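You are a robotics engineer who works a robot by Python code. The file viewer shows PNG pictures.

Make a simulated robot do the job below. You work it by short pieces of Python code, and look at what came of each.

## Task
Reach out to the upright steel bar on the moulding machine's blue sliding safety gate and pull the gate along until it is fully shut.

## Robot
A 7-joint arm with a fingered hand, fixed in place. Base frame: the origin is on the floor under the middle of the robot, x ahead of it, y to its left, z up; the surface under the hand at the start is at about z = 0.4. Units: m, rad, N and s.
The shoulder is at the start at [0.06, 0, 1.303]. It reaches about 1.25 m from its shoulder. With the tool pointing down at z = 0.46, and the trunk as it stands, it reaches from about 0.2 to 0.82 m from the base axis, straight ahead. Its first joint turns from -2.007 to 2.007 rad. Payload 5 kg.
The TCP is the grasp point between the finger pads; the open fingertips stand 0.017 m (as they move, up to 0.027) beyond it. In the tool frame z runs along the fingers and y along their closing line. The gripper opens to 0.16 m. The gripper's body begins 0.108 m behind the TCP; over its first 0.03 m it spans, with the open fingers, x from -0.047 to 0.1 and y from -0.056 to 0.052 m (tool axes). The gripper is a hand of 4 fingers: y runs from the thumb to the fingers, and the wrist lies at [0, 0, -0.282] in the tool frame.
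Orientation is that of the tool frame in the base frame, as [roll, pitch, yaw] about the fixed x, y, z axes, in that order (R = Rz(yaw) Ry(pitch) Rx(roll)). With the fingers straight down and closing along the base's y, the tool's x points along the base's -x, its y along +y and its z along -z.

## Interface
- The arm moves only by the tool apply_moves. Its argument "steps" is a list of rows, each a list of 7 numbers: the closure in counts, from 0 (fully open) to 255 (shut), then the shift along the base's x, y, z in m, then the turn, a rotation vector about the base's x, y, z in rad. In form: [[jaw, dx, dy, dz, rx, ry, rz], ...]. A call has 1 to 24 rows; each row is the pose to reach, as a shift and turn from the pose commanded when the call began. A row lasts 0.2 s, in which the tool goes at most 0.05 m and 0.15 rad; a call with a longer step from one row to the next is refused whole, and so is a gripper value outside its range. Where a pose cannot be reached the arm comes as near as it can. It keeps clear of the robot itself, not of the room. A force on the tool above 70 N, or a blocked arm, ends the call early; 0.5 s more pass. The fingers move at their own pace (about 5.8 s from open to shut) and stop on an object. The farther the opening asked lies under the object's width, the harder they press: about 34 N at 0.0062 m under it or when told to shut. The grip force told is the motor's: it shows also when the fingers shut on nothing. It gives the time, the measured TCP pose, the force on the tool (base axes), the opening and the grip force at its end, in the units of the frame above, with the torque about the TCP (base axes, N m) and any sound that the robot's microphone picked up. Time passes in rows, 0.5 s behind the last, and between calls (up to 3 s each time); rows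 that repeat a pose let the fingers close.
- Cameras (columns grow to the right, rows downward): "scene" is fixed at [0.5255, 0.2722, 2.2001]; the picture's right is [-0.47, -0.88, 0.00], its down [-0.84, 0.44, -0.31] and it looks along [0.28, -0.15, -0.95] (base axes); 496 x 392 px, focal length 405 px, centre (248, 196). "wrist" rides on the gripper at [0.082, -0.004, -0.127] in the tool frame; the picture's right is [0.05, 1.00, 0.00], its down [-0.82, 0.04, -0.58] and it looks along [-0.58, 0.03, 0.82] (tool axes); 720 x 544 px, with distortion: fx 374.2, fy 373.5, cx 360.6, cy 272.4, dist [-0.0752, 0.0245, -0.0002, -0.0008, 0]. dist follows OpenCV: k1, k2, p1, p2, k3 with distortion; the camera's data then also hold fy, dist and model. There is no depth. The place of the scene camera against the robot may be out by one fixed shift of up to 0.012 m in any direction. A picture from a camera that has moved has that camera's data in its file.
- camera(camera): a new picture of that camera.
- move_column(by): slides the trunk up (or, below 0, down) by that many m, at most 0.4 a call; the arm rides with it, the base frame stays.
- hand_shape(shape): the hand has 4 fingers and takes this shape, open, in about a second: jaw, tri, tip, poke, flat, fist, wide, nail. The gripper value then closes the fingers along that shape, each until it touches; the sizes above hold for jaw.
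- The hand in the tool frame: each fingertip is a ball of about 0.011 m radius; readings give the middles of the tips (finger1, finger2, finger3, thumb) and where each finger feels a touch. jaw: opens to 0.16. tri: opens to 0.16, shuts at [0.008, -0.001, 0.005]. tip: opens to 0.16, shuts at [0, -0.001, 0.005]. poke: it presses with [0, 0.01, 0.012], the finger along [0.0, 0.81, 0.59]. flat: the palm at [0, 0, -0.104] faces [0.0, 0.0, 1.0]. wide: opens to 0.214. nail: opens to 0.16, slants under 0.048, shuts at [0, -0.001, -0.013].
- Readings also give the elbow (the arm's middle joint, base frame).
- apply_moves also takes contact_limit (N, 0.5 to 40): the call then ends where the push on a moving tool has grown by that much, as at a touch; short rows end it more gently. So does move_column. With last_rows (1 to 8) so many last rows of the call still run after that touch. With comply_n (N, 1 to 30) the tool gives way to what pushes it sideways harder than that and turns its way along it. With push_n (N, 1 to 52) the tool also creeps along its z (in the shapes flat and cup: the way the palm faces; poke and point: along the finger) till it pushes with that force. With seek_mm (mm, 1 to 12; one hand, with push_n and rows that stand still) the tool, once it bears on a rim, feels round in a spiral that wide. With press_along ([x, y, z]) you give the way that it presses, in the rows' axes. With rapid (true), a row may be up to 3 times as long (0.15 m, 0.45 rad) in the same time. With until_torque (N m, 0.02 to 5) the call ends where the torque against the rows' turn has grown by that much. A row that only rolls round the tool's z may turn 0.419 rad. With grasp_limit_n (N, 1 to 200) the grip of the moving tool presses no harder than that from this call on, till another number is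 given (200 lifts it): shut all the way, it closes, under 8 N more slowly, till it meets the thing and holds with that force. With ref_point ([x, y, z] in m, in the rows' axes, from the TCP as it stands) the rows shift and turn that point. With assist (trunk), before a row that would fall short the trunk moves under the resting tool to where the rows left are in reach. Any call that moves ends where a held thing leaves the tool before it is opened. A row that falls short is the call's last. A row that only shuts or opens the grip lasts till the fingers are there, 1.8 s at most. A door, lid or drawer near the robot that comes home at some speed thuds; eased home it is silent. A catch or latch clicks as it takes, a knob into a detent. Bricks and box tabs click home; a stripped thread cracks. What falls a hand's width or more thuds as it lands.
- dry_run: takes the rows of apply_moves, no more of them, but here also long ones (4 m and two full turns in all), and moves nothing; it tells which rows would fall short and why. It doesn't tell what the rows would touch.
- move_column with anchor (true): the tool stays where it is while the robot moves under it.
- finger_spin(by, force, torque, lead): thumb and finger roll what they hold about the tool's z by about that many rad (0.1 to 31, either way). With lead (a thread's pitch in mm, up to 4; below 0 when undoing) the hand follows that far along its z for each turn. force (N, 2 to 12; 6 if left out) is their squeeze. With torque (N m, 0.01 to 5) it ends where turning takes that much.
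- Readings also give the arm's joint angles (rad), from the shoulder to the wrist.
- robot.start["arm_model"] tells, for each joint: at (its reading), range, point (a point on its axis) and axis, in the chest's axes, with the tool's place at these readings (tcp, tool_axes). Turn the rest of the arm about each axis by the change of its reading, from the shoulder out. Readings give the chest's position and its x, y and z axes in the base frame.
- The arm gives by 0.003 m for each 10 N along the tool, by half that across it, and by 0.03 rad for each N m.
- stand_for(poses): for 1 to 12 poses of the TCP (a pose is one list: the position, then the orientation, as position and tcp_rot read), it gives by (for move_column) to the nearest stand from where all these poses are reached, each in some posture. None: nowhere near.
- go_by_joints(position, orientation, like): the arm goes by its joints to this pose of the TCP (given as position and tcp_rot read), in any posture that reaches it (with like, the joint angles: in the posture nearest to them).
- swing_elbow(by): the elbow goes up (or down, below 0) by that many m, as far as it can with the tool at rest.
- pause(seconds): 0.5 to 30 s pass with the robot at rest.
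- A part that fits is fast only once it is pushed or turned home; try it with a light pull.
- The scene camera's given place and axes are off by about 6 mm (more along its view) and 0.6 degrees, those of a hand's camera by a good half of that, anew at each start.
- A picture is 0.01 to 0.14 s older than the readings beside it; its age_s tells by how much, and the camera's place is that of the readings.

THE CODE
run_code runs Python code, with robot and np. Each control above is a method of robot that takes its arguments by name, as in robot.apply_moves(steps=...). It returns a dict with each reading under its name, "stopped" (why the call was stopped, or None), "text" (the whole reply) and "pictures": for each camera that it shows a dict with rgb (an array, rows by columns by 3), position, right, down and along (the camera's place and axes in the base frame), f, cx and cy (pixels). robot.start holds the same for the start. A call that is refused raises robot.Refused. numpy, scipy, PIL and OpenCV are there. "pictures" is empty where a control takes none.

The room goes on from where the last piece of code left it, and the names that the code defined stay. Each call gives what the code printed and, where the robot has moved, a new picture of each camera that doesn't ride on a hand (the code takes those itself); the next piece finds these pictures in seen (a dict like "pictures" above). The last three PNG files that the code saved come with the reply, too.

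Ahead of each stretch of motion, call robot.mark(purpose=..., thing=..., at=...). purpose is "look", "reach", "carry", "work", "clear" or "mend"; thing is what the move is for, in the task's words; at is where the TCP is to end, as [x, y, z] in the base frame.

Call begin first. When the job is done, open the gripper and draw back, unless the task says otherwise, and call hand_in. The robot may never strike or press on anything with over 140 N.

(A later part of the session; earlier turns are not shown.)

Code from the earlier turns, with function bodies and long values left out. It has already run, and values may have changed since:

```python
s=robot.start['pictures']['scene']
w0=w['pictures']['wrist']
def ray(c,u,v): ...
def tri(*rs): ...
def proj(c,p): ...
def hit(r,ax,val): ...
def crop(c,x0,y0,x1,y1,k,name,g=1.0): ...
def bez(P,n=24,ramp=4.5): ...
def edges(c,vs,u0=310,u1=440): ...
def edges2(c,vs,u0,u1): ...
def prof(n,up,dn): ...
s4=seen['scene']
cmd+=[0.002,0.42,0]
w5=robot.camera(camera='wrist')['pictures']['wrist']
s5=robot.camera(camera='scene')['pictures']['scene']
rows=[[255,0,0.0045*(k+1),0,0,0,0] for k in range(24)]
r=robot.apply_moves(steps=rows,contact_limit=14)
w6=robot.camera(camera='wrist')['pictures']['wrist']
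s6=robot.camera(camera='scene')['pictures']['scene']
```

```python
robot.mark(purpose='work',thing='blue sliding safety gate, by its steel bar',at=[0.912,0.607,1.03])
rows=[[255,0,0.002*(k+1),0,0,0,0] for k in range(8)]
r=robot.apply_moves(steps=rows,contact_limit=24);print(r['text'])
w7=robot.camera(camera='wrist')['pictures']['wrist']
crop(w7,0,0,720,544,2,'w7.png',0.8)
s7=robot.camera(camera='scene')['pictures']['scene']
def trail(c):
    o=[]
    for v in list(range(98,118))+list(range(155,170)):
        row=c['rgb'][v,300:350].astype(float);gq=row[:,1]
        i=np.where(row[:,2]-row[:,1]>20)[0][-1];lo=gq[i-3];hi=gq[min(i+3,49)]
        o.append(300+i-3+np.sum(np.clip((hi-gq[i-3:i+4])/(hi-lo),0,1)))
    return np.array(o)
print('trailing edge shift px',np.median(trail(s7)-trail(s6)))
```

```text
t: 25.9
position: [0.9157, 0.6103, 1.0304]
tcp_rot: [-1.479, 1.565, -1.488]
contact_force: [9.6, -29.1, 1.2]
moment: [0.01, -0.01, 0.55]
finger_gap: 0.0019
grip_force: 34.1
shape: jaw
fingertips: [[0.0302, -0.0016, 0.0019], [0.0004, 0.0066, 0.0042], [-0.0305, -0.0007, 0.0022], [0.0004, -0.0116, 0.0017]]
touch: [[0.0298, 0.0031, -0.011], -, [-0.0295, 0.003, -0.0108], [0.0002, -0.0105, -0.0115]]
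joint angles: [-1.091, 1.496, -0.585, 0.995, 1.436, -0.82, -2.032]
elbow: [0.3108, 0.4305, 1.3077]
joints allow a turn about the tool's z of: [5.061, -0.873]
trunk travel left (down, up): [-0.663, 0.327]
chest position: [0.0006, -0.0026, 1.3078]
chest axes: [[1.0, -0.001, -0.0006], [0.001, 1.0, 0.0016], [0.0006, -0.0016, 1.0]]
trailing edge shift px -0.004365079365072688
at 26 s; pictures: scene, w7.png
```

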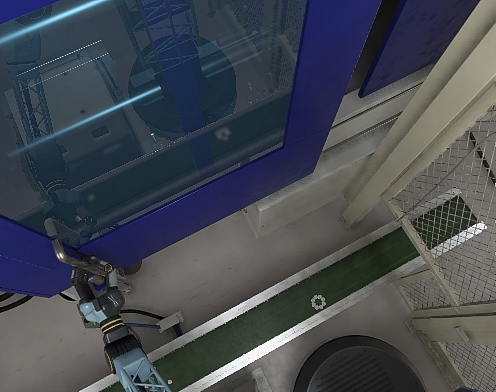

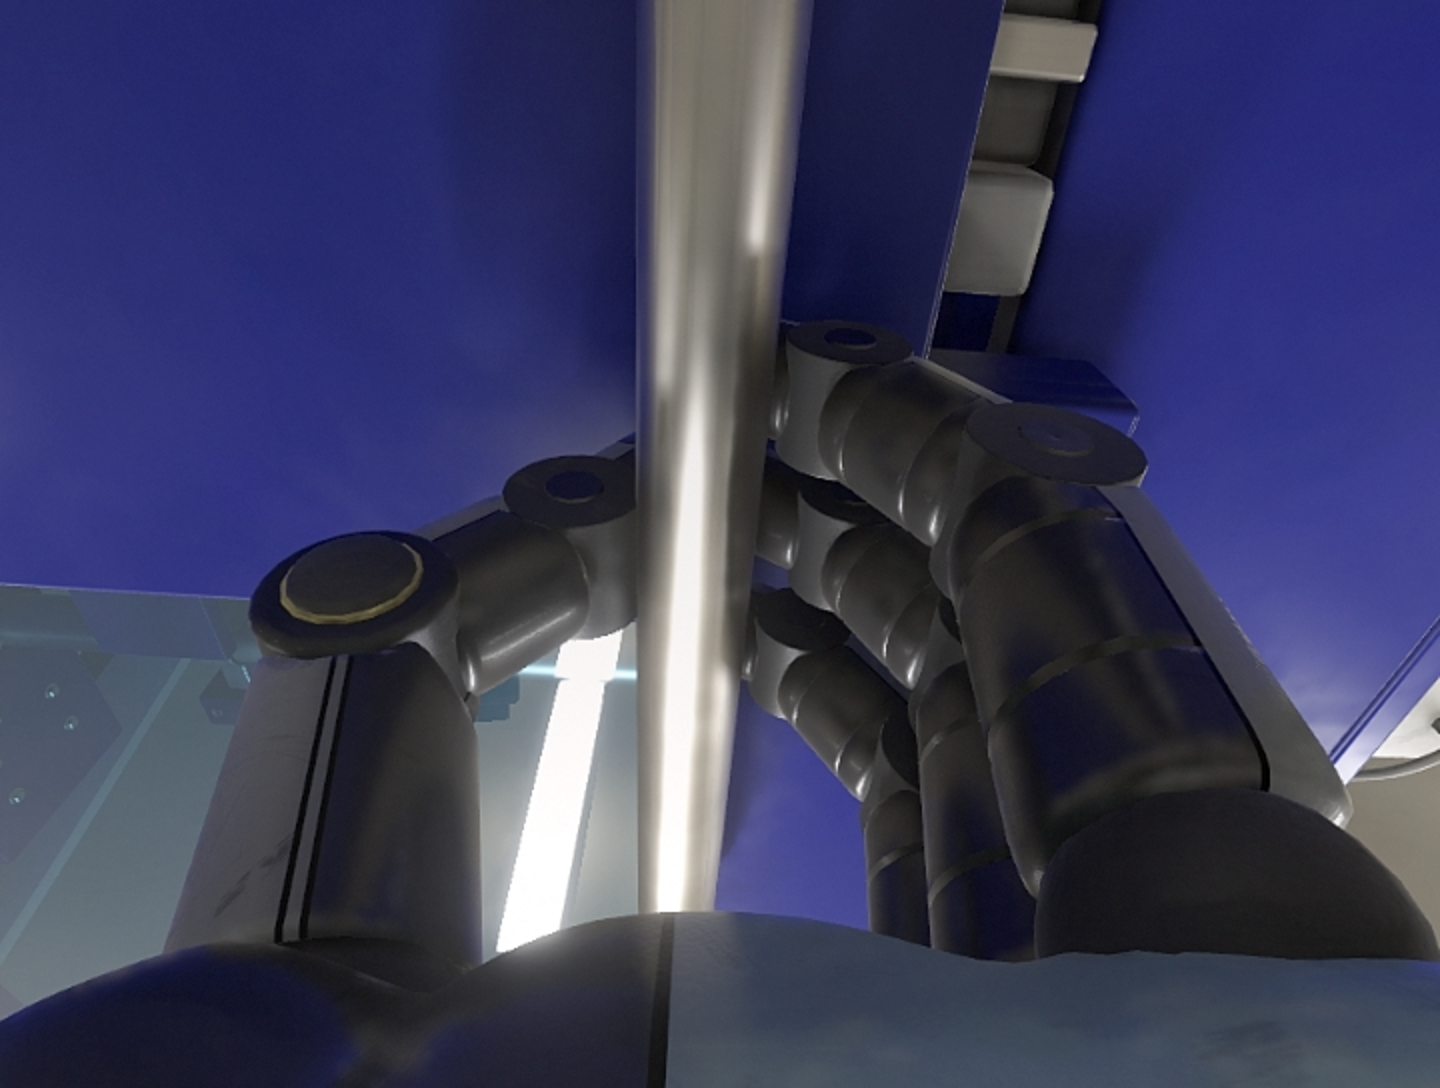

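```python
robot.mark(purpose='clear',thing='steel bar of the safety gate',at=[0.75,0.607,1.03])
rows=[[0,0,-0.0013*(k+1),0,0,0,0] for k in range(10)]+[[0,-0.16*a,-0.013,0,0,0,0] for a in prof(12,6,4)]
r=robot.apply_moves(steps=rows);print(r['text'])
w8=robot.camera(camera='wrist')['pictures']['wrist']
crop(w8,0,0,720,544,2,'w8.png',0.8)
s8=robot.camera(camera='scene')['pictures']['scene']
crop(s8,0,0,496,392,3,'a.png',0.8)
print('trailing edge shift px',np.median(trail(s8)-trail(s7)))
```

```text
t: 30.7
position: [0.7482, 0.6136, 1.0314]
tcp_rot: [-1.712, 1.564, -1.724]
contact_force: [0.0, -0.3, 1.4]
moment: [0.02, 0.0, 0.03]
finger_gap: 0.1599
grip_force: 0.2
shape: jaw
fingertips: [[0.0306, 0.0901, 0.0059], [0.0008, 0.0898, 0.0061], [-0.0297, 0.0907, 0.0065], [-0.0007, -0.0935, 0.0041]]
joint angles: [-1.353, 1.363, -0.567, 1.41, 1.435, -0.942, -1.841]
elbow: [0.1888, 0.4763, 1.3769]
joints allow a turn about the tool's z of: [4.887, -1.047]
trunk travel left (down, up): [-0.663, 0.327]
chest position: [0.0007, 0.0002, 1.3088]
chest axes: [[1.0, 0.0, -0.0002], [0.0, 1.0, -0.0005], [0.0002, 0.0005, 1.0]]
trailing edge shift px -0.005952380952408021
at 31 s; pictures: scene, w8.png, a.png
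```

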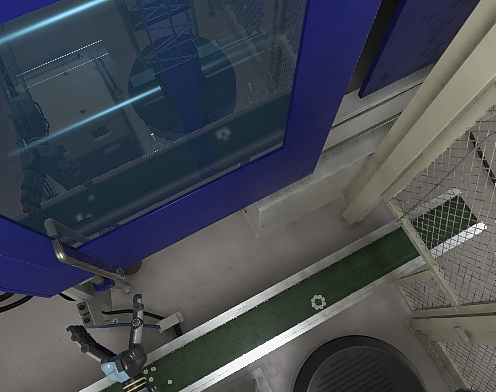

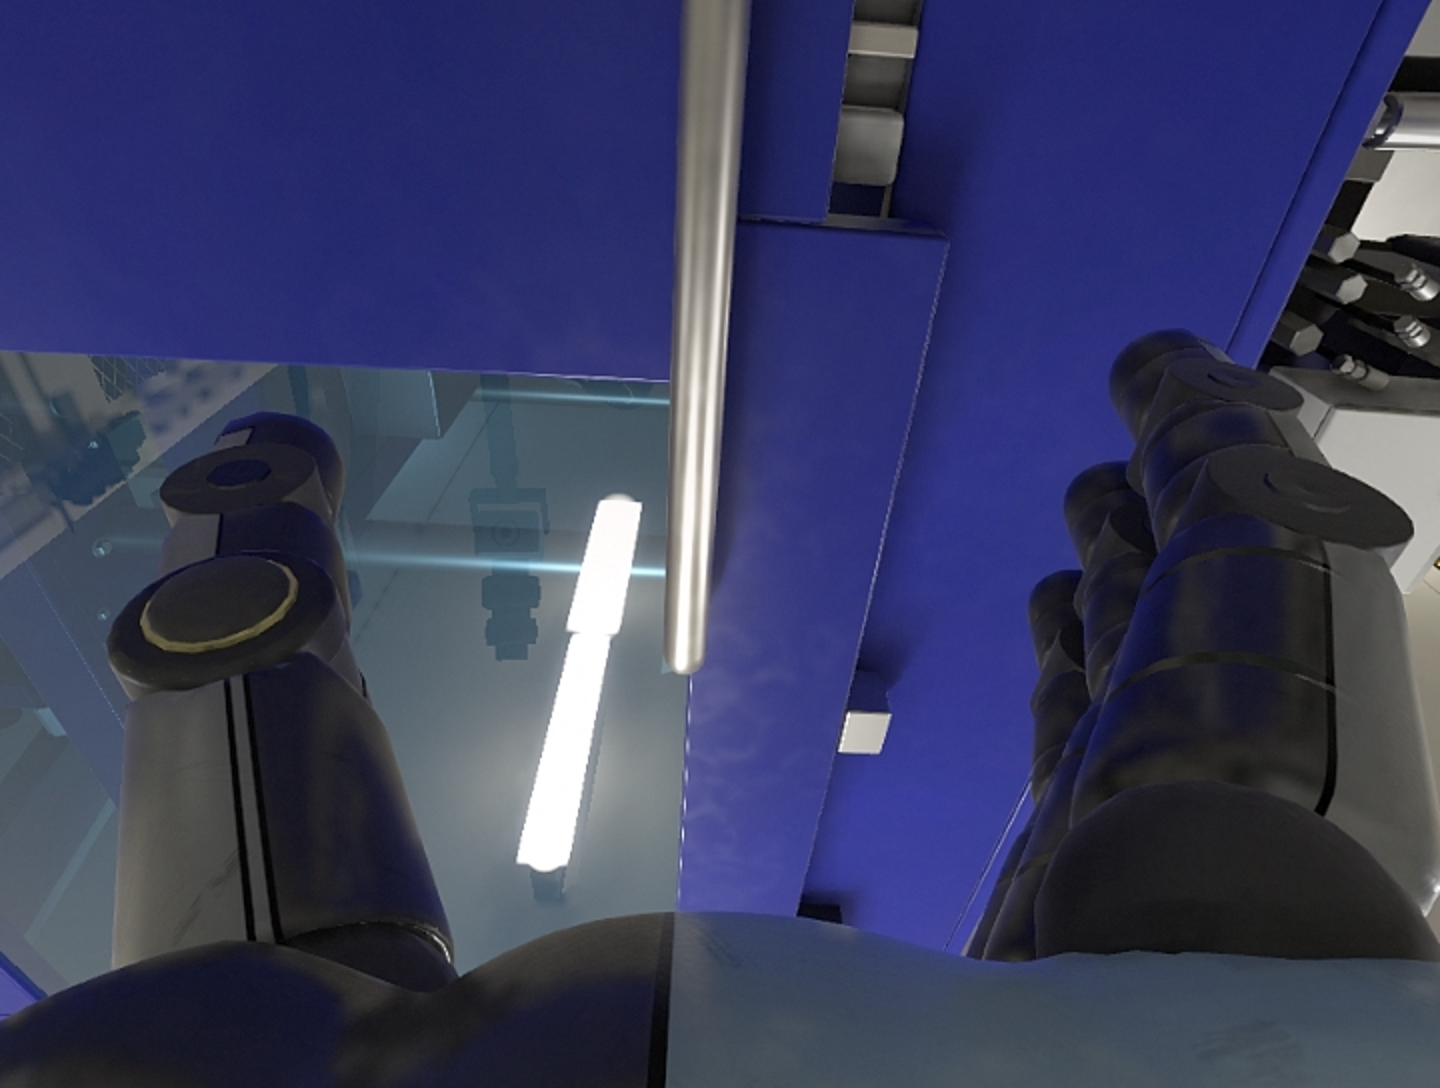

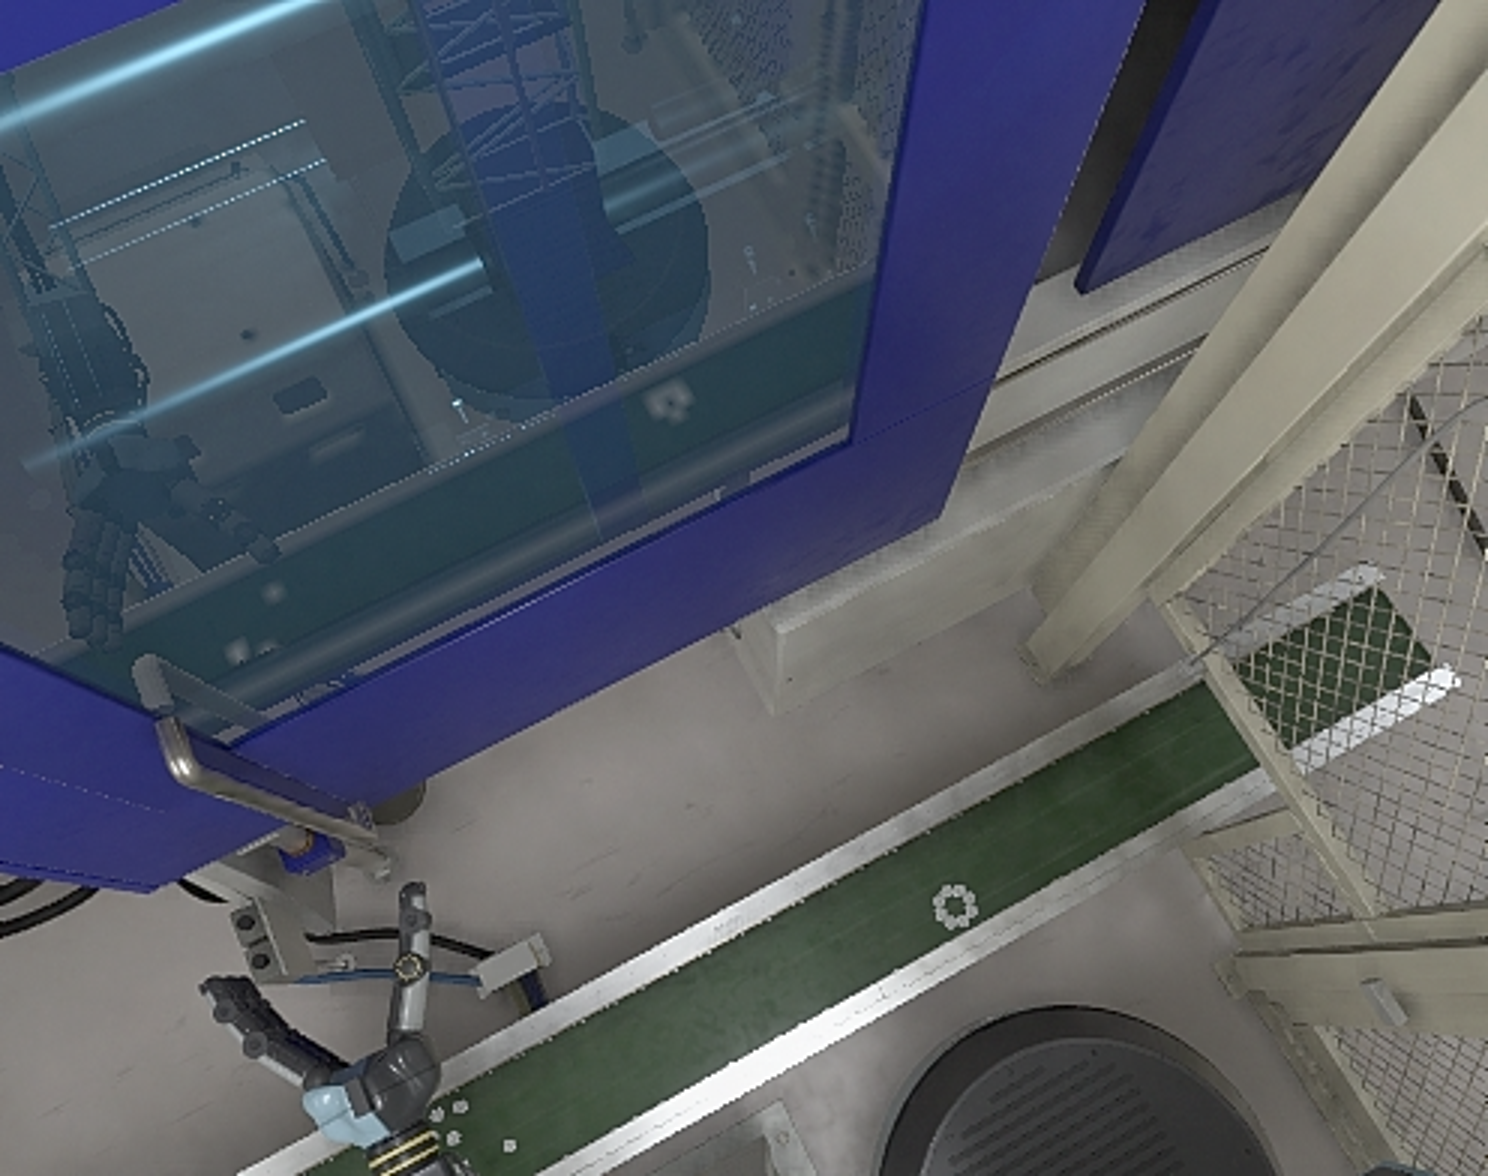

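Request:
hand_in()

```text
Handed in.
```

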